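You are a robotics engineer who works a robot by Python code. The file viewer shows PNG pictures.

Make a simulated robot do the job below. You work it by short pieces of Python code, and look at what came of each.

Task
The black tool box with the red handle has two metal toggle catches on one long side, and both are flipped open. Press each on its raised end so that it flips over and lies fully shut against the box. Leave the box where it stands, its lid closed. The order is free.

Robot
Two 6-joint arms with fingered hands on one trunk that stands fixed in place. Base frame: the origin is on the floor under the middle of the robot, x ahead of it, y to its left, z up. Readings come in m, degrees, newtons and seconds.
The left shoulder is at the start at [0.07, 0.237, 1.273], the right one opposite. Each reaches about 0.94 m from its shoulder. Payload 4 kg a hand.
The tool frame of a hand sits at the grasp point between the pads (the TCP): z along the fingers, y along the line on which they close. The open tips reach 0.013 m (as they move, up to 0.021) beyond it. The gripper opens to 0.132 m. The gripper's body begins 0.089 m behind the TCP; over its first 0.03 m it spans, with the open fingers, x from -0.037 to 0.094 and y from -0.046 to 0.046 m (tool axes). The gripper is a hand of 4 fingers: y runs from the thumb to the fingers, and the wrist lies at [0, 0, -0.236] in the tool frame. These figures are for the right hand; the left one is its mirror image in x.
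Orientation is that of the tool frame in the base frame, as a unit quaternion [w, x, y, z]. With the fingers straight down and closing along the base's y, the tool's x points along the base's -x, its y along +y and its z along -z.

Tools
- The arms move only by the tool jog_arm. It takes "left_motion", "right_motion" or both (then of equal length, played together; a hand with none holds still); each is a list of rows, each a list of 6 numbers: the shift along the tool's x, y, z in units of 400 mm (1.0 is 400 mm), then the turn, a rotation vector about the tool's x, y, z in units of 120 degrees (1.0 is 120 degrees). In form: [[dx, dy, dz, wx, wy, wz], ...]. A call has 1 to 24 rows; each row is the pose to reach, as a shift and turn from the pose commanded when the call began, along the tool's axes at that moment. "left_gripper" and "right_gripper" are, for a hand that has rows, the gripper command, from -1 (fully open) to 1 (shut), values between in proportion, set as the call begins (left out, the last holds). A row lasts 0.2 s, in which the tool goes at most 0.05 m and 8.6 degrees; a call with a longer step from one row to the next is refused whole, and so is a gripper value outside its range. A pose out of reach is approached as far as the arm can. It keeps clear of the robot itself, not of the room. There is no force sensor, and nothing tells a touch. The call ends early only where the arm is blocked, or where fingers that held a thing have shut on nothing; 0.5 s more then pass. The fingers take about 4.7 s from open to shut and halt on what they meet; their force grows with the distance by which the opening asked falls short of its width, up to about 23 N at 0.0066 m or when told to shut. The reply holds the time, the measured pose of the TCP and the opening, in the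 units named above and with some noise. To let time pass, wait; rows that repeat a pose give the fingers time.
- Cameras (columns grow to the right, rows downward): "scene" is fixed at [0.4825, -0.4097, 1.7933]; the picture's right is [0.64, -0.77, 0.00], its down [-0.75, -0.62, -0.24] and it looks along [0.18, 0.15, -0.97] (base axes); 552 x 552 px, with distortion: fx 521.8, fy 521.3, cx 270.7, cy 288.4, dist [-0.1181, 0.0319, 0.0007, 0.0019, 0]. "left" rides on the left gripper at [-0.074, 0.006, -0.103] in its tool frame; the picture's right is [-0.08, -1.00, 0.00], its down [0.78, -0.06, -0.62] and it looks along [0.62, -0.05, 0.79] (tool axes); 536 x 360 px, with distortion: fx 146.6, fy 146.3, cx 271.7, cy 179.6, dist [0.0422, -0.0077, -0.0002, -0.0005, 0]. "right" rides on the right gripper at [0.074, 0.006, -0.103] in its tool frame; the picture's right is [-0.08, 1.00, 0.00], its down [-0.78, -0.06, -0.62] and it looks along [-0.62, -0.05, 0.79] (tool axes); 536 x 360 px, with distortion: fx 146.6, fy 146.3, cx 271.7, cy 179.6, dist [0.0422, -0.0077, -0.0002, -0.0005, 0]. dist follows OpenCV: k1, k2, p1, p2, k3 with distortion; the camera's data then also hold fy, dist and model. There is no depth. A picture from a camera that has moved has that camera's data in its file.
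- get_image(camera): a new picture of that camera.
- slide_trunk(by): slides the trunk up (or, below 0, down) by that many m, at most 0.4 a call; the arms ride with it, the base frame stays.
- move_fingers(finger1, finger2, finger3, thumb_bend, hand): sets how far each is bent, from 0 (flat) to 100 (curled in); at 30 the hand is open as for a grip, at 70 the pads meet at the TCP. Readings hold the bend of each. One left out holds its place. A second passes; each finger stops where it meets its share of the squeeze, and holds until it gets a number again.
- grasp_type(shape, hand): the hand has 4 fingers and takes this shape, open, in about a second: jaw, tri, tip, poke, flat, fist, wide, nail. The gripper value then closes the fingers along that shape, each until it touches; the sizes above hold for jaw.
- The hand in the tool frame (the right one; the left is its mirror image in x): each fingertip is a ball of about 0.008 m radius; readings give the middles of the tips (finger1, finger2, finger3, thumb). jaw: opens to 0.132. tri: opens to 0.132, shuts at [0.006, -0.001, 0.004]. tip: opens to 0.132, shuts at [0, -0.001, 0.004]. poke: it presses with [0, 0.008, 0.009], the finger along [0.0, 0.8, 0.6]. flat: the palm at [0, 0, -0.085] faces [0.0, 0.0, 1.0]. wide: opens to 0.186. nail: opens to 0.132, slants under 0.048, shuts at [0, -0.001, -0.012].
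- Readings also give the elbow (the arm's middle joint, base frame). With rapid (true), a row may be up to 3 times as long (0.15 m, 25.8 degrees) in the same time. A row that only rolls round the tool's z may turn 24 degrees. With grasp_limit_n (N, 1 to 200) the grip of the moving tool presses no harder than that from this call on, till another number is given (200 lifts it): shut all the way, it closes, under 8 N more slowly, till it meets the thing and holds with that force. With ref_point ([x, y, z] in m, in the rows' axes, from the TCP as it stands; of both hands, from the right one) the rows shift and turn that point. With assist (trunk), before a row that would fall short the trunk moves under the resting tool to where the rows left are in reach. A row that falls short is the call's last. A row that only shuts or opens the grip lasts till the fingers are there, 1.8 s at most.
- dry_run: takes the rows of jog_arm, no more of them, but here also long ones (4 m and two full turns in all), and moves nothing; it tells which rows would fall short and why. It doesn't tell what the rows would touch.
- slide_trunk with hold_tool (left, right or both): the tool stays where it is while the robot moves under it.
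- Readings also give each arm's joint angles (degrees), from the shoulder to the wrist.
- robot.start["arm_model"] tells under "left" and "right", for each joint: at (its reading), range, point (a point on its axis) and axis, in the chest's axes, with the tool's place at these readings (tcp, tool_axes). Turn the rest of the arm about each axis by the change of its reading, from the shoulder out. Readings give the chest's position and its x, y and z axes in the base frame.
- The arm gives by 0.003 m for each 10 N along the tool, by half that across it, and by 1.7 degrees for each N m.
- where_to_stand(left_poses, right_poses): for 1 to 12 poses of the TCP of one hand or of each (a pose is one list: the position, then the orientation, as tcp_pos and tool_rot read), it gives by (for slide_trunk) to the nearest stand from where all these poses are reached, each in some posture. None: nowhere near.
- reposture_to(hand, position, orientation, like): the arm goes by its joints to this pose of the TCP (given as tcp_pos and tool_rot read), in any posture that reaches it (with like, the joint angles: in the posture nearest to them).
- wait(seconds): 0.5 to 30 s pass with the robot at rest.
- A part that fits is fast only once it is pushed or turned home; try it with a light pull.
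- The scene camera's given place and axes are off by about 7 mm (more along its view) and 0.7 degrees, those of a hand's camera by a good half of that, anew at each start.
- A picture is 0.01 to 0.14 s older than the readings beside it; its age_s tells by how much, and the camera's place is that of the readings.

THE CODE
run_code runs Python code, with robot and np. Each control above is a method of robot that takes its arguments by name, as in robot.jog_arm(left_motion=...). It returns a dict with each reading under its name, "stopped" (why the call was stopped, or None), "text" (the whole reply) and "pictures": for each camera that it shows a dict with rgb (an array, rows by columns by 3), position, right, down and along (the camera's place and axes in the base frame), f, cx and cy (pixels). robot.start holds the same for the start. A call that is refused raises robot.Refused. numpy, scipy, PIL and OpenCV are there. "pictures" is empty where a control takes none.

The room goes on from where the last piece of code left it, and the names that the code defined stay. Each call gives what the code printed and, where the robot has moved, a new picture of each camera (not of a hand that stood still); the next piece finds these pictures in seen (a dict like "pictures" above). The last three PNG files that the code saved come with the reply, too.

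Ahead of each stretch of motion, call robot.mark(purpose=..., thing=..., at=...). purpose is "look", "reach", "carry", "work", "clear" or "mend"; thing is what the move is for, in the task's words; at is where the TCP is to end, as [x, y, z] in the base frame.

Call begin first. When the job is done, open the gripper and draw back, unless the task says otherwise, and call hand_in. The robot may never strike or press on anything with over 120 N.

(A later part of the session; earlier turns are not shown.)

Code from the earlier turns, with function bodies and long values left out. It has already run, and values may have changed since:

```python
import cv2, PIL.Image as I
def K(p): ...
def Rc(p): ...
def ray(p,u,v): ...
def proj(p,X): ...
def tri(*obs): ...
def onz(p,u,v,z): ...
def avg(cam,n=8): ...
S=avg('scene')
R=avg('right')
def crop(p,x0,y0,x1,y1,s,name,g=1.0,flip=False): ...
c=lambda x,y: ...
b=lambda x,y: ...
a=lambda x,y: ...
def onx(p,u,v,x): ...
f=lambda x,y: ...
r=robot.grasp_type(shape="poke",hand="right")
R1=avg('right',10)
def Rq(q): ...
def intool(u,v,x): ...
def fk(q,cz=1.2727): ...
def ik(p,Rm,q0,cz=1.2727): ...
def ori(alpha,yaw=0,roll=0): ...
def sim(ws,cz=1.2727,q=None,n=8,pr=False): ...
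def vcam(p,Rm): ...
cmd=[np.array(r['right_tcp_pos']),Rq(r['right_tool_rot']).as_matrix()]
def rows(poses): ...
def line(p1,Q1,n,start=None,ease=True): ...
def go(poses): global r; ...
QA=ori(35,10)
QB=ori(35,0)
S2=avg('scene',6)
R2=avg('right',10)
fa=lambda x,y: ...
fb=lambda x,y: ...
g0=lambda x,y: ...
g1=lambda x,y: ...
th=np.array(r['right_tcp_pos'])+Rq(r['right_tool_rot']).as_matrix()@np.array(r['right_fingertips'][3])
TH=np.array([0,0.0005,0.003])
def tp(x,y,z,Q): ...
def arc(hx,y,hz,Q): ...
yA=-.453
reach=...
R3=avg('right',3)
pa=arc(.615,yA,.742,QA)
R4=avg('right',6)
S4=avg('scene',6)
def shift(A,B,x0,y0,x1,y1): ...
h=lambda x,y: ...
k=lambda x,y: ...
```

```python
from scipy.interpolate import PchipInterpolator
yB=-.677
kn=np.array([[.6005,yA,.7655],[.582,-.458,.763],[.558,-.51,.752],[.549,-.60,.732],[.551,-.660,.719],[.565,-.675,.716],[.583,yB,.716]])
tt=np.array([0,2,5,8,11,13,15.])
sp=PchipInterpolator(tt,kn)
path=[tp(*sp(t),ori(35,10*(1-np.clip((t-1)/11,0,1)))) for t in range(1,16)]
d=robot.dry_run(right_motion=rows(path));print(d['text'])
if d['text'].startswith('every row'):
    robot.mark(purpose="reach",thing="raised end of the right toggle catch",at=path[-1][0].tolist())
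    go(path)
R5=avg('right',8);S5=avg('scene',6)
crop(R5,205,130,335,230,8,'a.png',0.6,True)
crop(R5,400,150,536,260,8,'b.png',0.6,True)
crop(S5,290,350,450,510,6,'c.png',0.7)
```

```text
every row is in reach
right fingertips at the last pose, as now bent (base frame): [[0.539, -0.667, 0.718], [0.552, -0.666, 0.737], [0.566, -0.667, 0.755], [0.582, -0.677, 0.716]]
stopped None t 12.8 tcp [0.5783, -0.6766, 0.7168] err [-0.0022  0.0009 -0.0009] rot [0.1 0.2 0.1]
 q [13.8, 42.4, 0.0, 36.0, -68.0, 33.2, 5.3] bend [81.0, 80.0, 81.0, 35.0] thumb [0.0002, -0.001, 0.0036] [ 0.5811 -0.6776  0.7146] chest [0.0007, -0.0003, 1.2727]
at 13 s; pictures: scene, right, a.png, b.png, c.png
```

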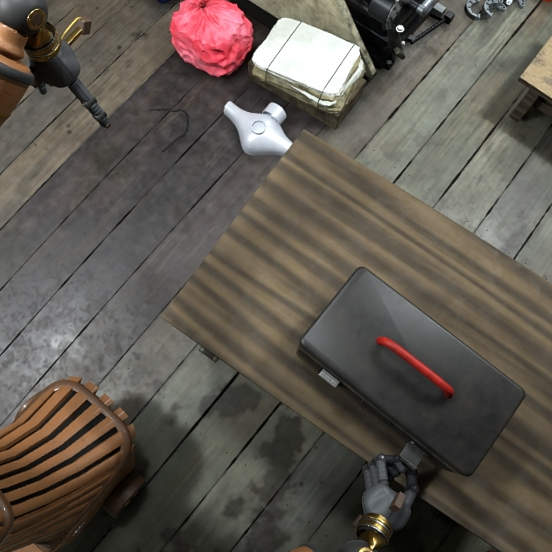

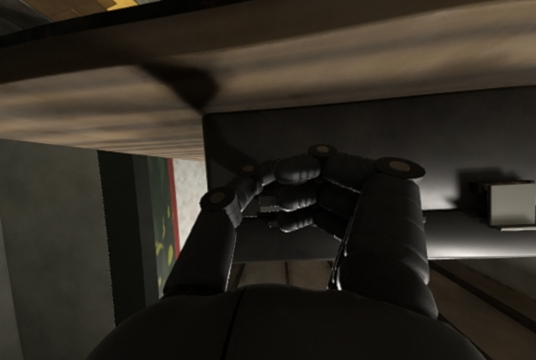

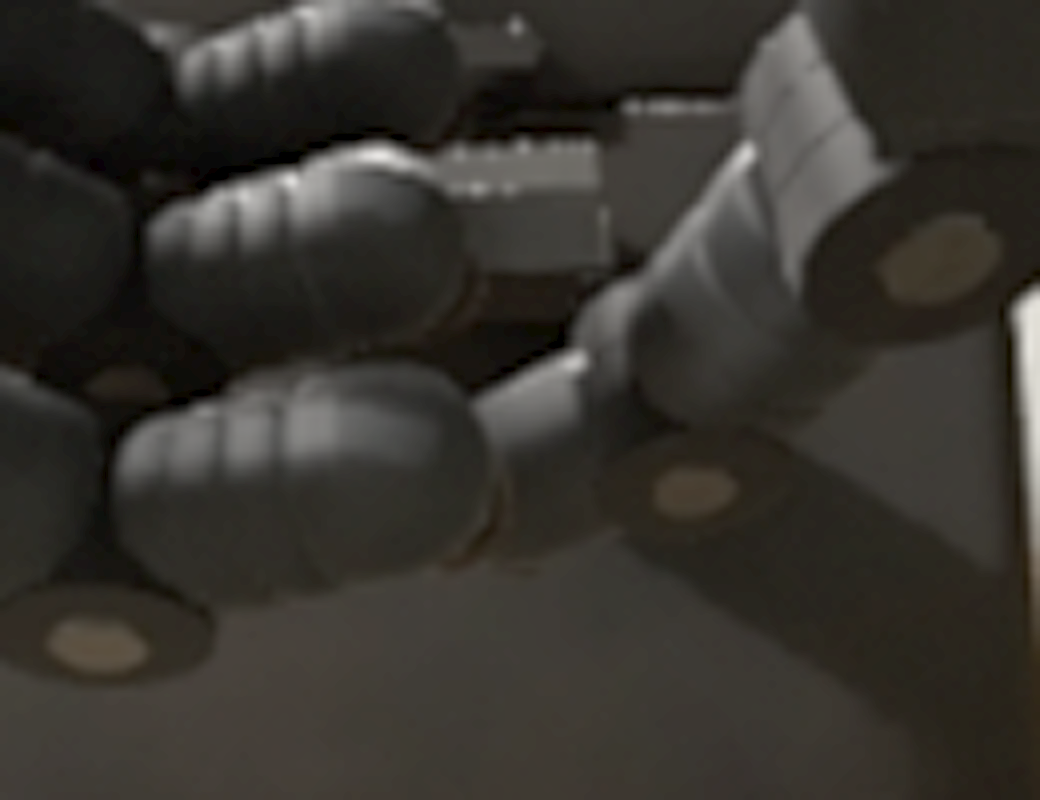

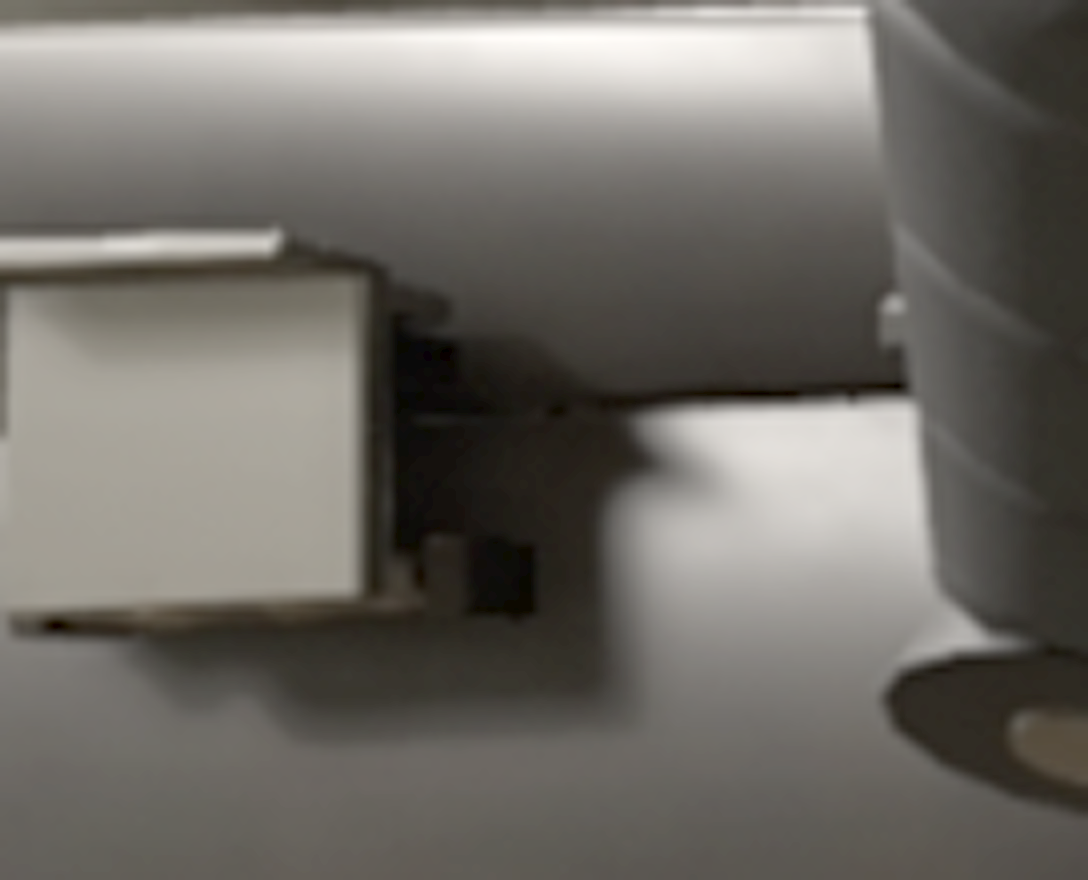

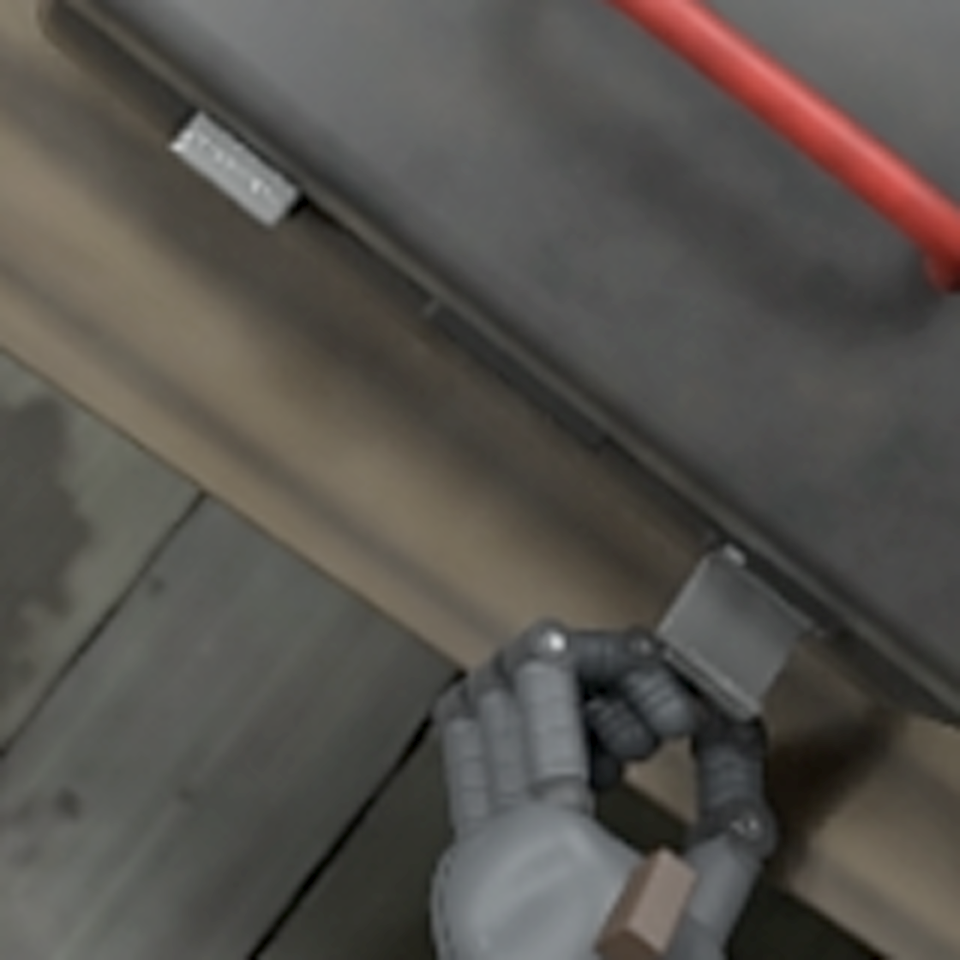

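```python
def ony(p,u,v,y):
    o,d=ray(p,u,v);return (o+d*(y-o[1])/d[1]).round(4)
m=lambda x,y:(536-(x+.5)/8-.5,260-(y+.5)/8-.5)
print('left plate edge top/bottom',ony(R5,*m(368,277),-.4705),ony(R5,*m(362,598),-.4705))
pb=arc(.618,-.675,.7422,QB)
d=robot.dry_run(right_motion=rows(pb));print(d['text'])
if d['text'].startswith('every row'):
    robot.mark(purpose="work",thing="right toggle catch",at=pb[-1][0].tolist())
    go(pb)
R6=avg('right',8);S6=avg('scene',8)
for n,bx in dict(FL=(294,334,312,356),BL=(350,262,372,282),BR=(512,384,530,404),FR=(458,462,482,482)).items(): print(n,shift(S,S6,*bx))
crop(R6,205,120,335,220,8,'a.png',0.6,True)
crop(S6,370,410,470,510,10,'c.png',0.6)
```

```text
left plate edge top/bottom [ 0.6081 -0.4705  0.7798] [ 0.6077 -0.4705  0.7405]
every row is in reach
right fingertips at the last pose, as now bent (base frame): [[0.56, -0.665, 0.767], [0.573, -0.664, 0.786], [0.586, -0.665, 0.805], [0.602, -0.676, 0.766]]
stopped None t 15.8 tcp [0.5988, -0.6784, 0.7675] err [-0.0022 -0.0029  0.0001] rot [ 0.1  0.2 -0.1]
 q [10.7, 46.0, 0.0, 47.4, -78.7, 31.8, 22.6] bend [81.0, 80.0, 81.0, 34.0] thumb [-0.0003, 0.0006, 0.0027] [ 0.6012 -0.6778  0.7662] chest [0.0004, -0.0003, 1.2727]
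FL [ 0.0026 -0.0008  0.    ]
BL [0.0026 0.0004 0.    ]
BR [0.005  0.0004 0.    ]
FR [ 0.0051 -0.0004  0.    ]
at 16 s; pictures: scene, right, a.png, c.png
```

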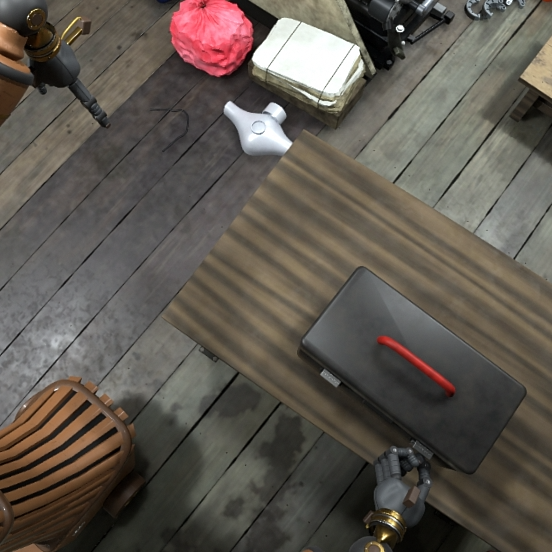

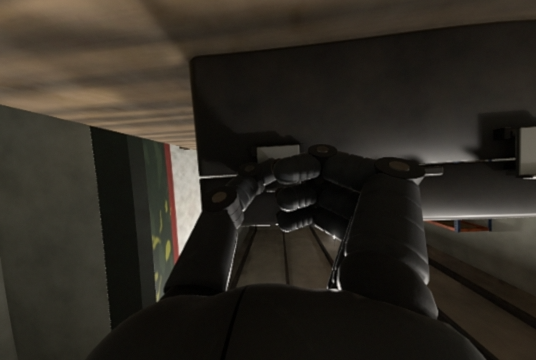

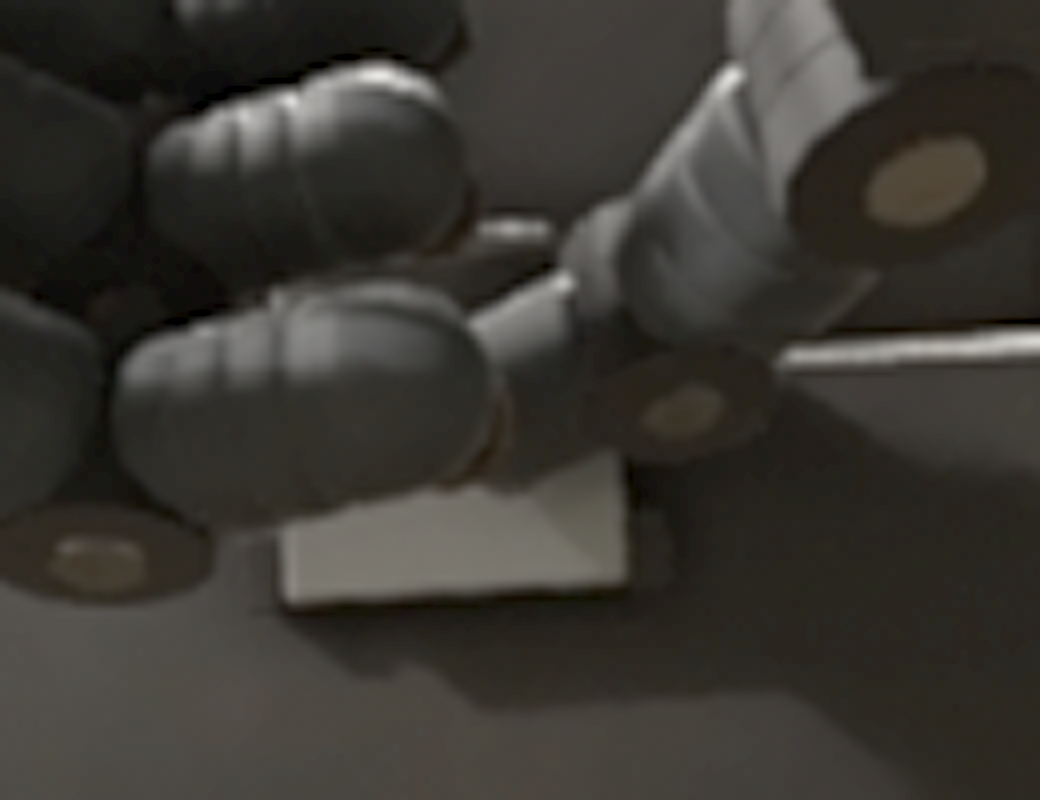

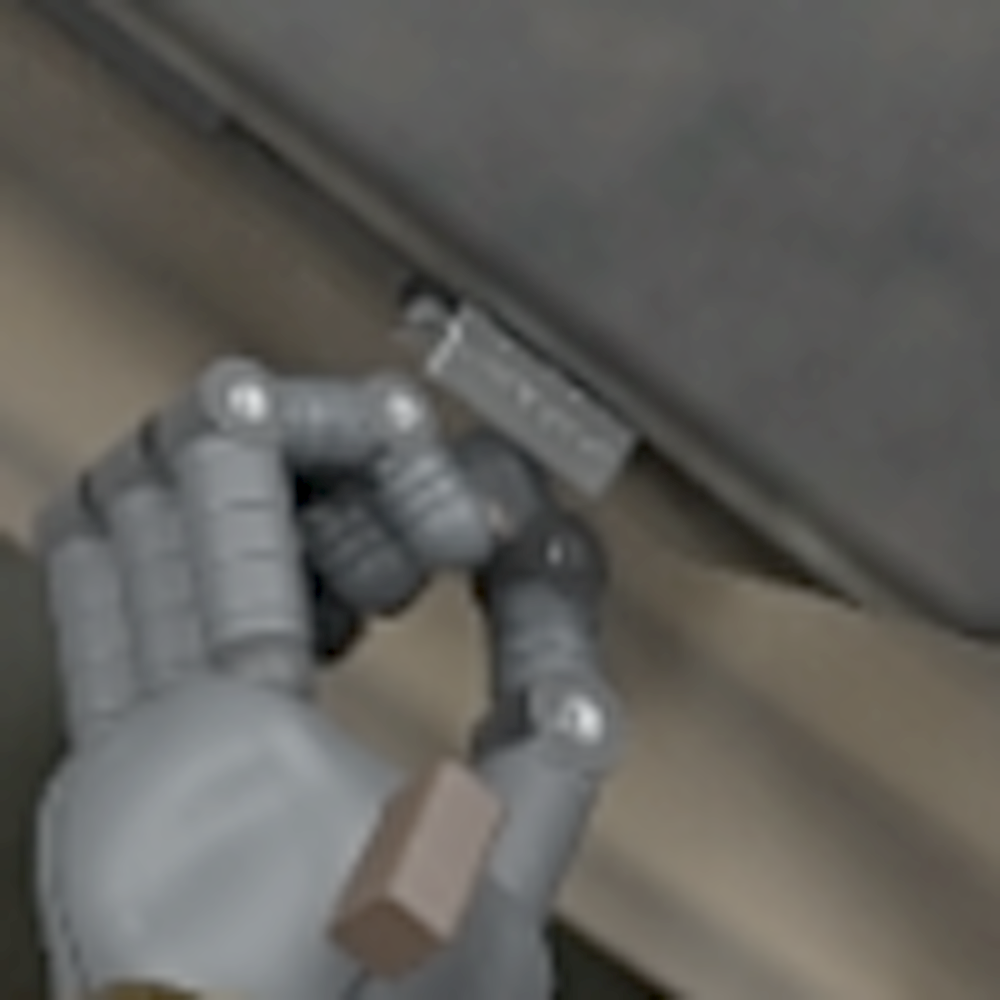

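```python
h2=lambda x,y:(370+(x+.5)/10-.5,410+(y+.5)/10-.5)
for n,q in dict(hookL=(470,303),hookR=(640,437),tabL=(422,370),tabR=(595,498)).items(): print(n,onz(S6,*h2(*q),.779).round(4))
# top view rectified at z=.779
xs=np.arange(.66,.57,-.0003);ys=np.arange(-.40,-.73,-.0003)
G=np.array([[x,y,.779] for x in xs for y in ys]);uv=proj(S6,G).reshape(len(xs),len(ys),2).astype(np.float32)
im=cv2.remap(S6['rgb'],uv[...,0],uv[...,1],cv2.INTER_CUBIC);I.fromarray((255*(im/255.)**.55).astype(np.uint8)).save('a.png')
gr=im.mean(2)
for yc in (-.451,-.674):
    pr=gr[:,abs(ys-yc)<.012].mean(1)
    print(yc,[(round(x,4),int(v)) for x,v in zip(xs[80:215:3],pr[80:215:3])])
```

```text
hookL [ 0.6224 -0.6529  0.779 ]
hookR [ 0.6228 -0.6934  0.779 ]
tabL [ 0.6067 -0.6531  0.779 ]
tabR [ 0.6083 -0.6933  0.779 ]
-0.451 [(np.float64(0.636), 60), (np.float64(0.6351), 58), (np.float64(0.6342), 56), (np.float64(0.6333), 53), (np.float64(0.6324), 50), (np.float64(0.6315), 46), (np.float64(0.6306), 42), (np.float64(0.6297), 38), (np.float64(0.6288), 34), (np.float64(0.6279), 30), (np.float64(0.627), 27), (np.float64(0.6261), 26), (np.float64(0.6252), 28), (np.float64(0.6243), 33), (np.float64(0.6234), 40), (np.float64(0.6225), 44), (np.float64(0.6216), 39), (np.float64(0.6207), 28), (np.float64(0.6198), 24), (np.float64(0.6189), 43), (np.float64(0.618), 77), (np.float64(0.6171), 102), (np.float64(0.6162), 106), (np.float64(0.6153), 102), (np.float64(0.6144), 104), (np.float64(0.6135), 112), (np.float64(0.6126), 121), (np.float64(0.6117), 126), (np.float64(0.6108), 125), (np.float64(0.6099), 119), (np.float64(0.609), 116), (np.float64(0.6081), 116), (np.float64(0.6072), 119), (np.float64(0.6063), 123), (np.float64(0.6054), 121), (np.float64(0.6045), 106), (np.float64(0.6036), 79), (np.float64(0.6027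), 54), (np.float64(0.6018), 41), (np.float64(0.6009), 39), (np.float64(0.6), 39), (np.float64(0.5991), 40), (np.float64(0.5982), 39), (np.float64(0.5973), 39), (np.float64(0.5964), 39)]
-0.674 [(np.float64(0.636), 37), (np.float64(0.6351), 34), (np.float64(0.6342), 31), (np.float64(0.6333), 28), (np.float64(0.6324), 24), (np.float64(0.6315), 22), (np.float64(0.6306), 20), (np.float64(0.6297), 19), (np.float64(0.6288), 22), (np.float64(0.6279), 28), (np.float64(0.627), 34), (np.float64(0.6261), 37), (np.float64(0.6252), 33), (np.float64(0.6243), 23), (np.float64(0.6234), 18), (np.float64(0.6225), 28), (np.float64(0.6216), 45), (np.float64(0.6207), 56), (np.float64(0.6198), 56), (np.float64(0.6189), 54), (np.float64(0.618), 56), (np.float64(0.6171), 64), (np.float64(0.6162), 71), (np.float64(0.6153), 72), (np.float64(0.6144), 67), (np.float64(0.6135), 62), (np.float64(0.6126), 60), (np.float64(0.6117), 60), (np.float64(0.6108), 62), (np.float64(0.6099), 64), (np.float64(0.609), 62), (np.float64(0.6081), 52), (np.float64(0.6072), 38), (np.float64(0.6063), 27), (np.float64(0.6054), 24), (np.float64(0.6045), 26), (np.float64(0.6036), 29), (np.float64(0.6027), 32), (np.float64(0.6018), 33), (np.float64(0.6009), 35), (np.float64(0.6), 35), (np.float64(0.5991), 36), (np.float64(0.5982), 37), (np.float64(0.5973), 41), (np.float64(0.5964), 46)]
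at 16 s; pictures: a.png
```

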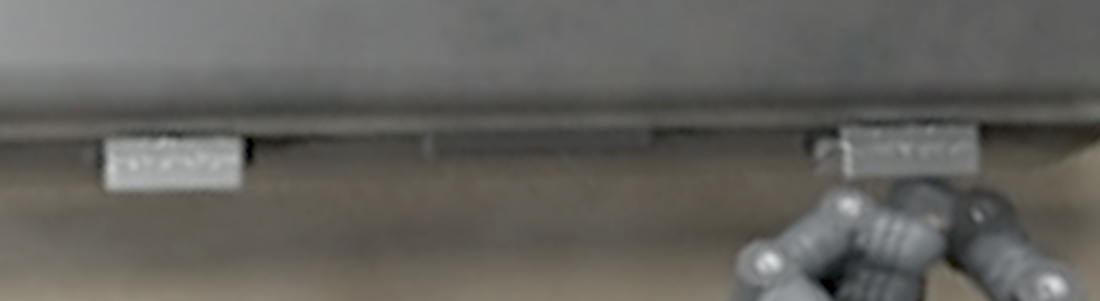

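```python
kn=np.array([cmd[0],[.58,-.673,.768],[.53,-.635,.795],[.49,-.59,.825]])
sp=PchipInterpolator([0,2,5,8],kn)
path=[(sp(t),ori(35+t*.6,t*.8)) for t in range(1,9)]
d=robot.dry_run(right_motion=rows(path));print(d['text'])
if d['text'].startswith('every row'):
    robot.mark(purpose="clear",thing="tool box",at=path[-1][0].tolist())
    go(path)
    r=robot.grasp_type(shape="jaw",hand="right");print(r['right_opening'])
R7=avg('right',8);S7=avg('scene',8)
for n,bx in dict(FL=(294,334,312,356),BR=(512,384,530,404),A=(316,366,344,390)).items(): print(n,shift(S6,S7,*bx))
crop(R7,130,70,400,200,4,'a.png',0.6,True)
crop(S7,290,350,450,490,7,'c.png',0.6)
```

```text
right hand would fall short: row 8 (row 8: the arm can't take that pose from this posture; short by 0.005 m and 0.0 degrees; another posture of the arm reaches the last pose; with assist the robot looks for a place from which the rows are in reach)
right fingertips at the last pose, as now bent (base frame): [[0.448, -0.584, 0.829], [0.462, -0.582, 0.846], [0.477, -0.581, 0.864], [0.492, -0.59, 0.823]]
FL [-0.  0.  0.]
BR [-0.  0.  0.]
A [ 0. -0.  0.]
at 16 s; pictures: scene, a.png, c.png
```

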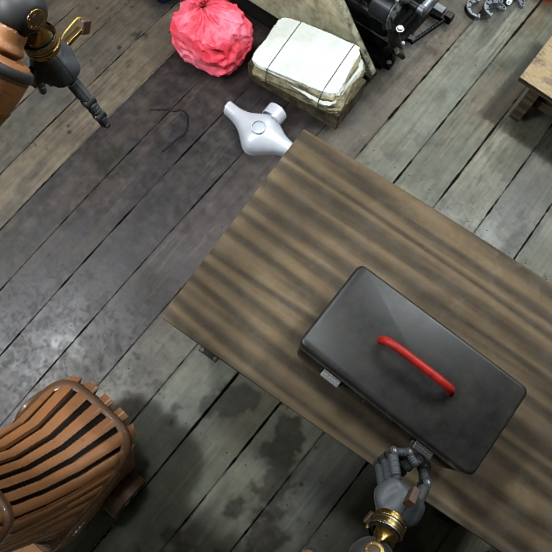

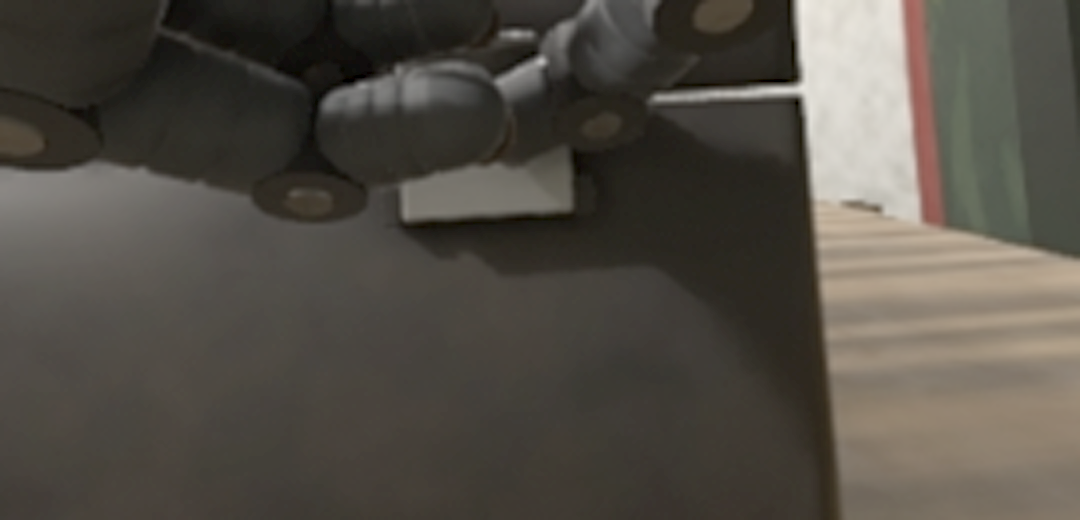

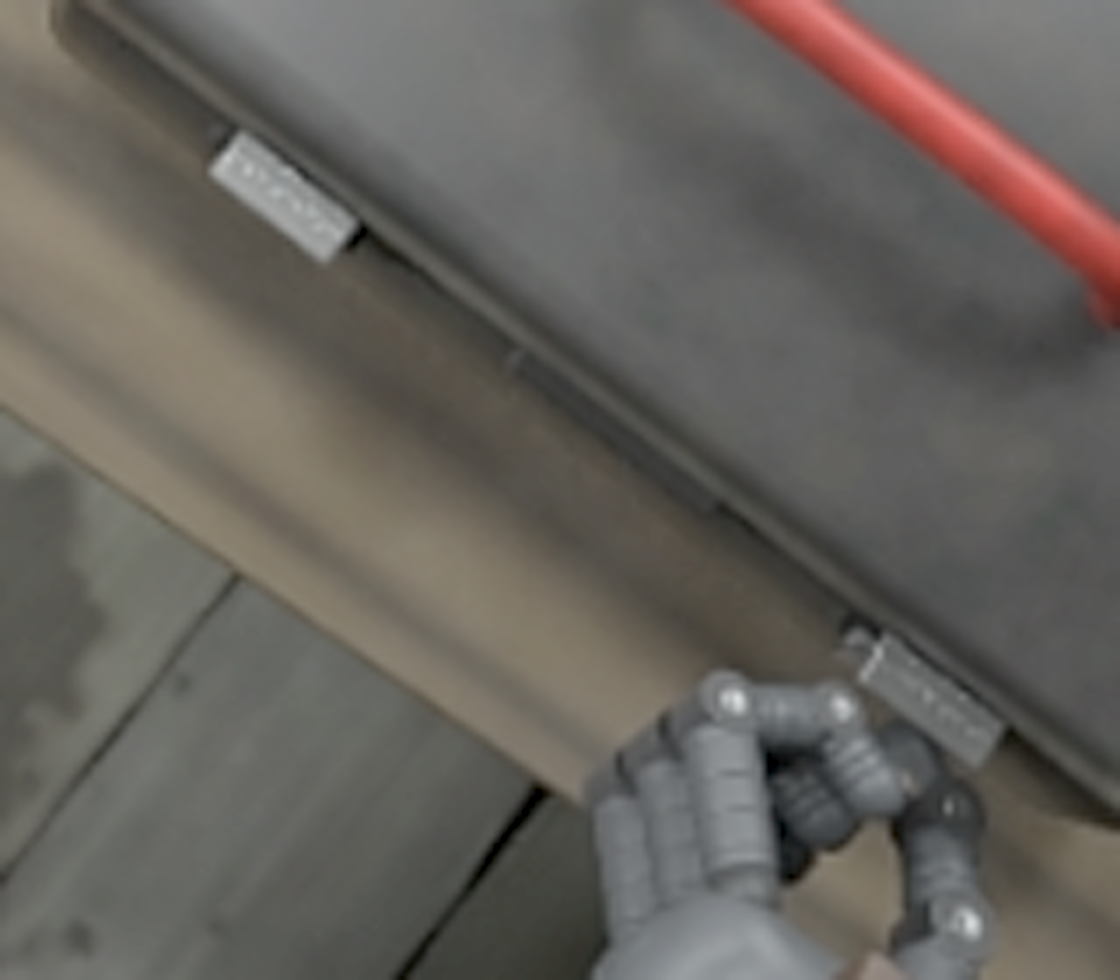

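```python
kn=np.array([cmd[0],[.58,-.673,.768],[.535,-.64,.79],[.50,-.60,.815]])
sp=PchipInterpolator([0,2,5,8],kn)
path=[(sp(t),ori(35+max(0,t-1)*2.5,t*1.2)) for t in range(1,9)]
d=robot.dry_run(right_motion=rows(path));print(d['text'])
if d['text'].startswith('every row'):
    robot.mark(purpose="clear",thing="tool box",at=path[-1][0].tolist())
    go(path)
    r=robot.grasp_type(shape="jaw",hand="right");print(r['right_opening'])
R7=avg('right',8);S7=avg('scene',8)
for n,bx in dict(FL=(294,334,312,356),BR=(512,384,530,404),A=(316,366,344,390)).items(): print(n,shift(S6,S7,*bx))
crop(R7,130,100,400,230,4,'a.png',0.6,True)
crop(S7,290,350,450,490,7,'c.png',0.6)
```

```text
every row is in reach
right fingertips at the last pose, as now bent (base frame): [[0.459, -0.596, 0.827], [0.477, -0.592, 0.841], [0.495, -0.59, 0.855], [0.501, -0.599, 0.812]]
stopped None t 18.1 tcp [0.501, -0.6023, 0.8159] err [ 0.001  -0.0023  0.0009] rot [0.1 0.1 0. ]
 q [-22.4, 70.4, 0.0, 86.0, -91.7, 30.7, 65.0] bend [81.0, 80.0, 81.0, 34.0] thumb [0.0001, 0.0004, 0.0032] [ 0.5028 -0.6016  0.8133] chest [0.001, -0.0005, 1.2727]
0.1315
FL [ 0.0001 -0.      0.    ]
BR [0.0001 0.     0.    ]
A [ 0.     -0.0001  0.    ]
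at 19 s; pictures: scene, right, a.png, c.png
```

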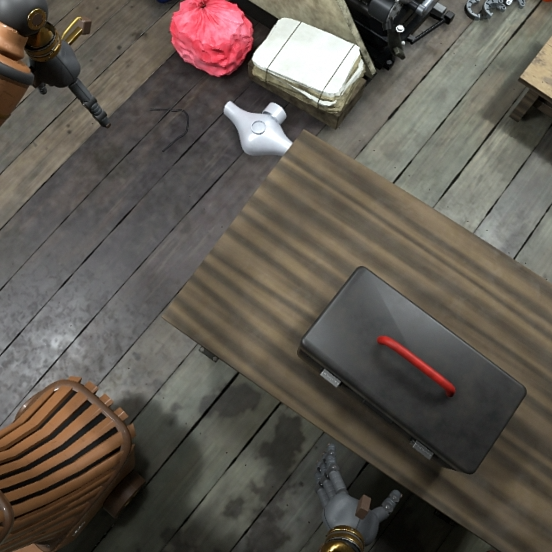

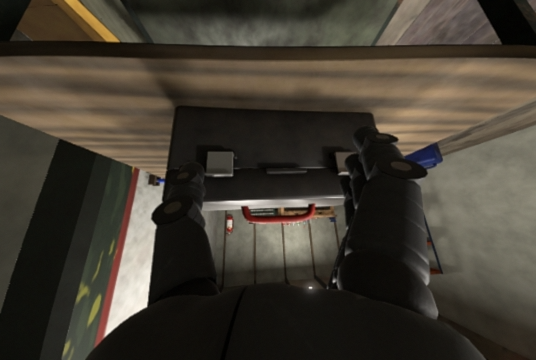

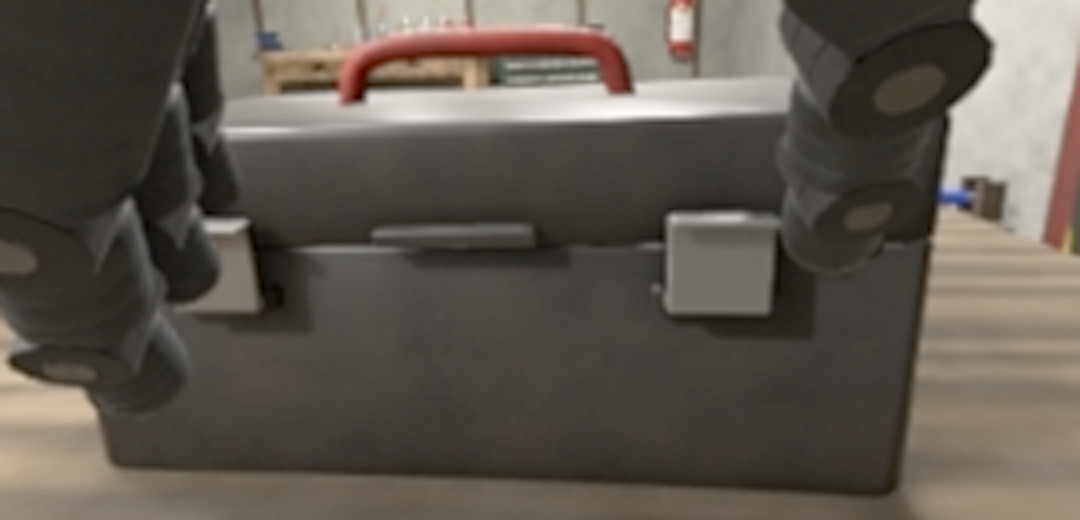

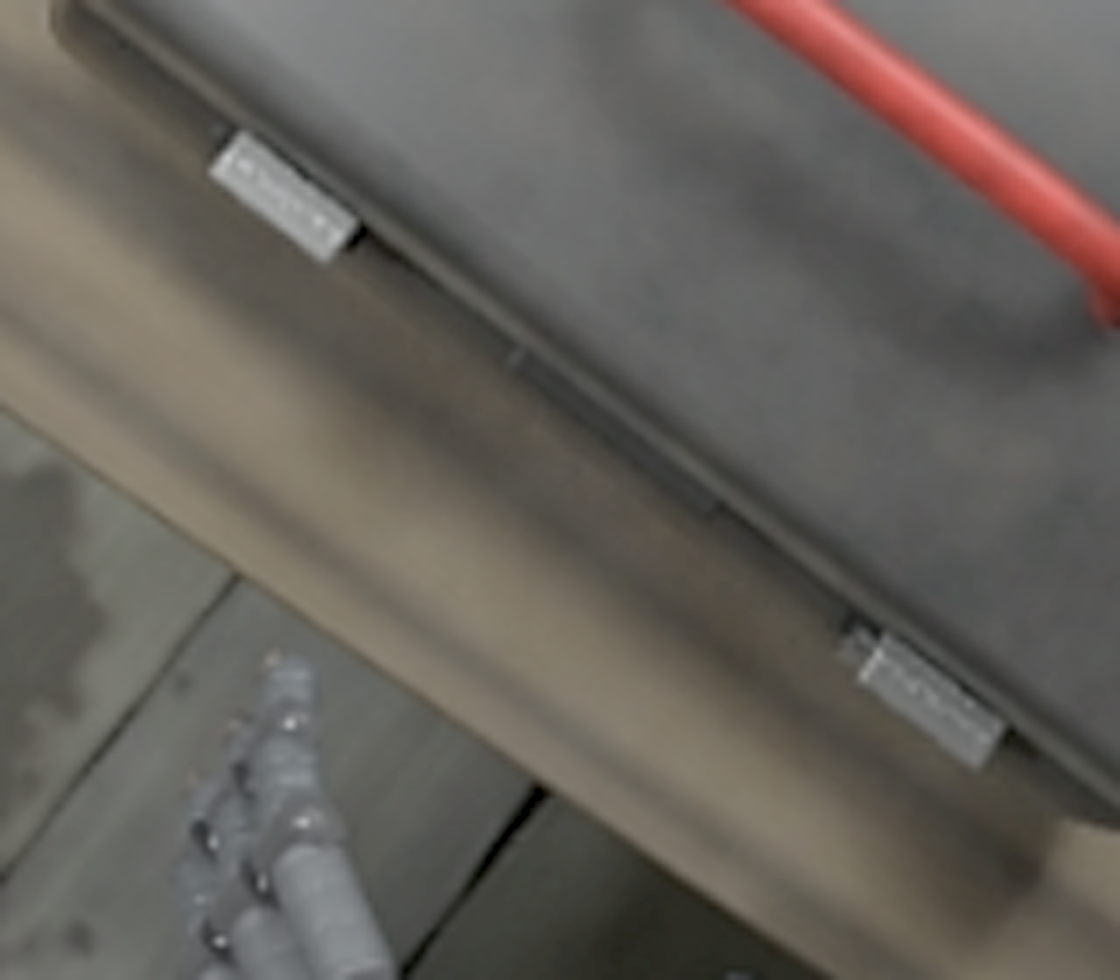

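Request:
hand_in()

```text
Handed in.
```

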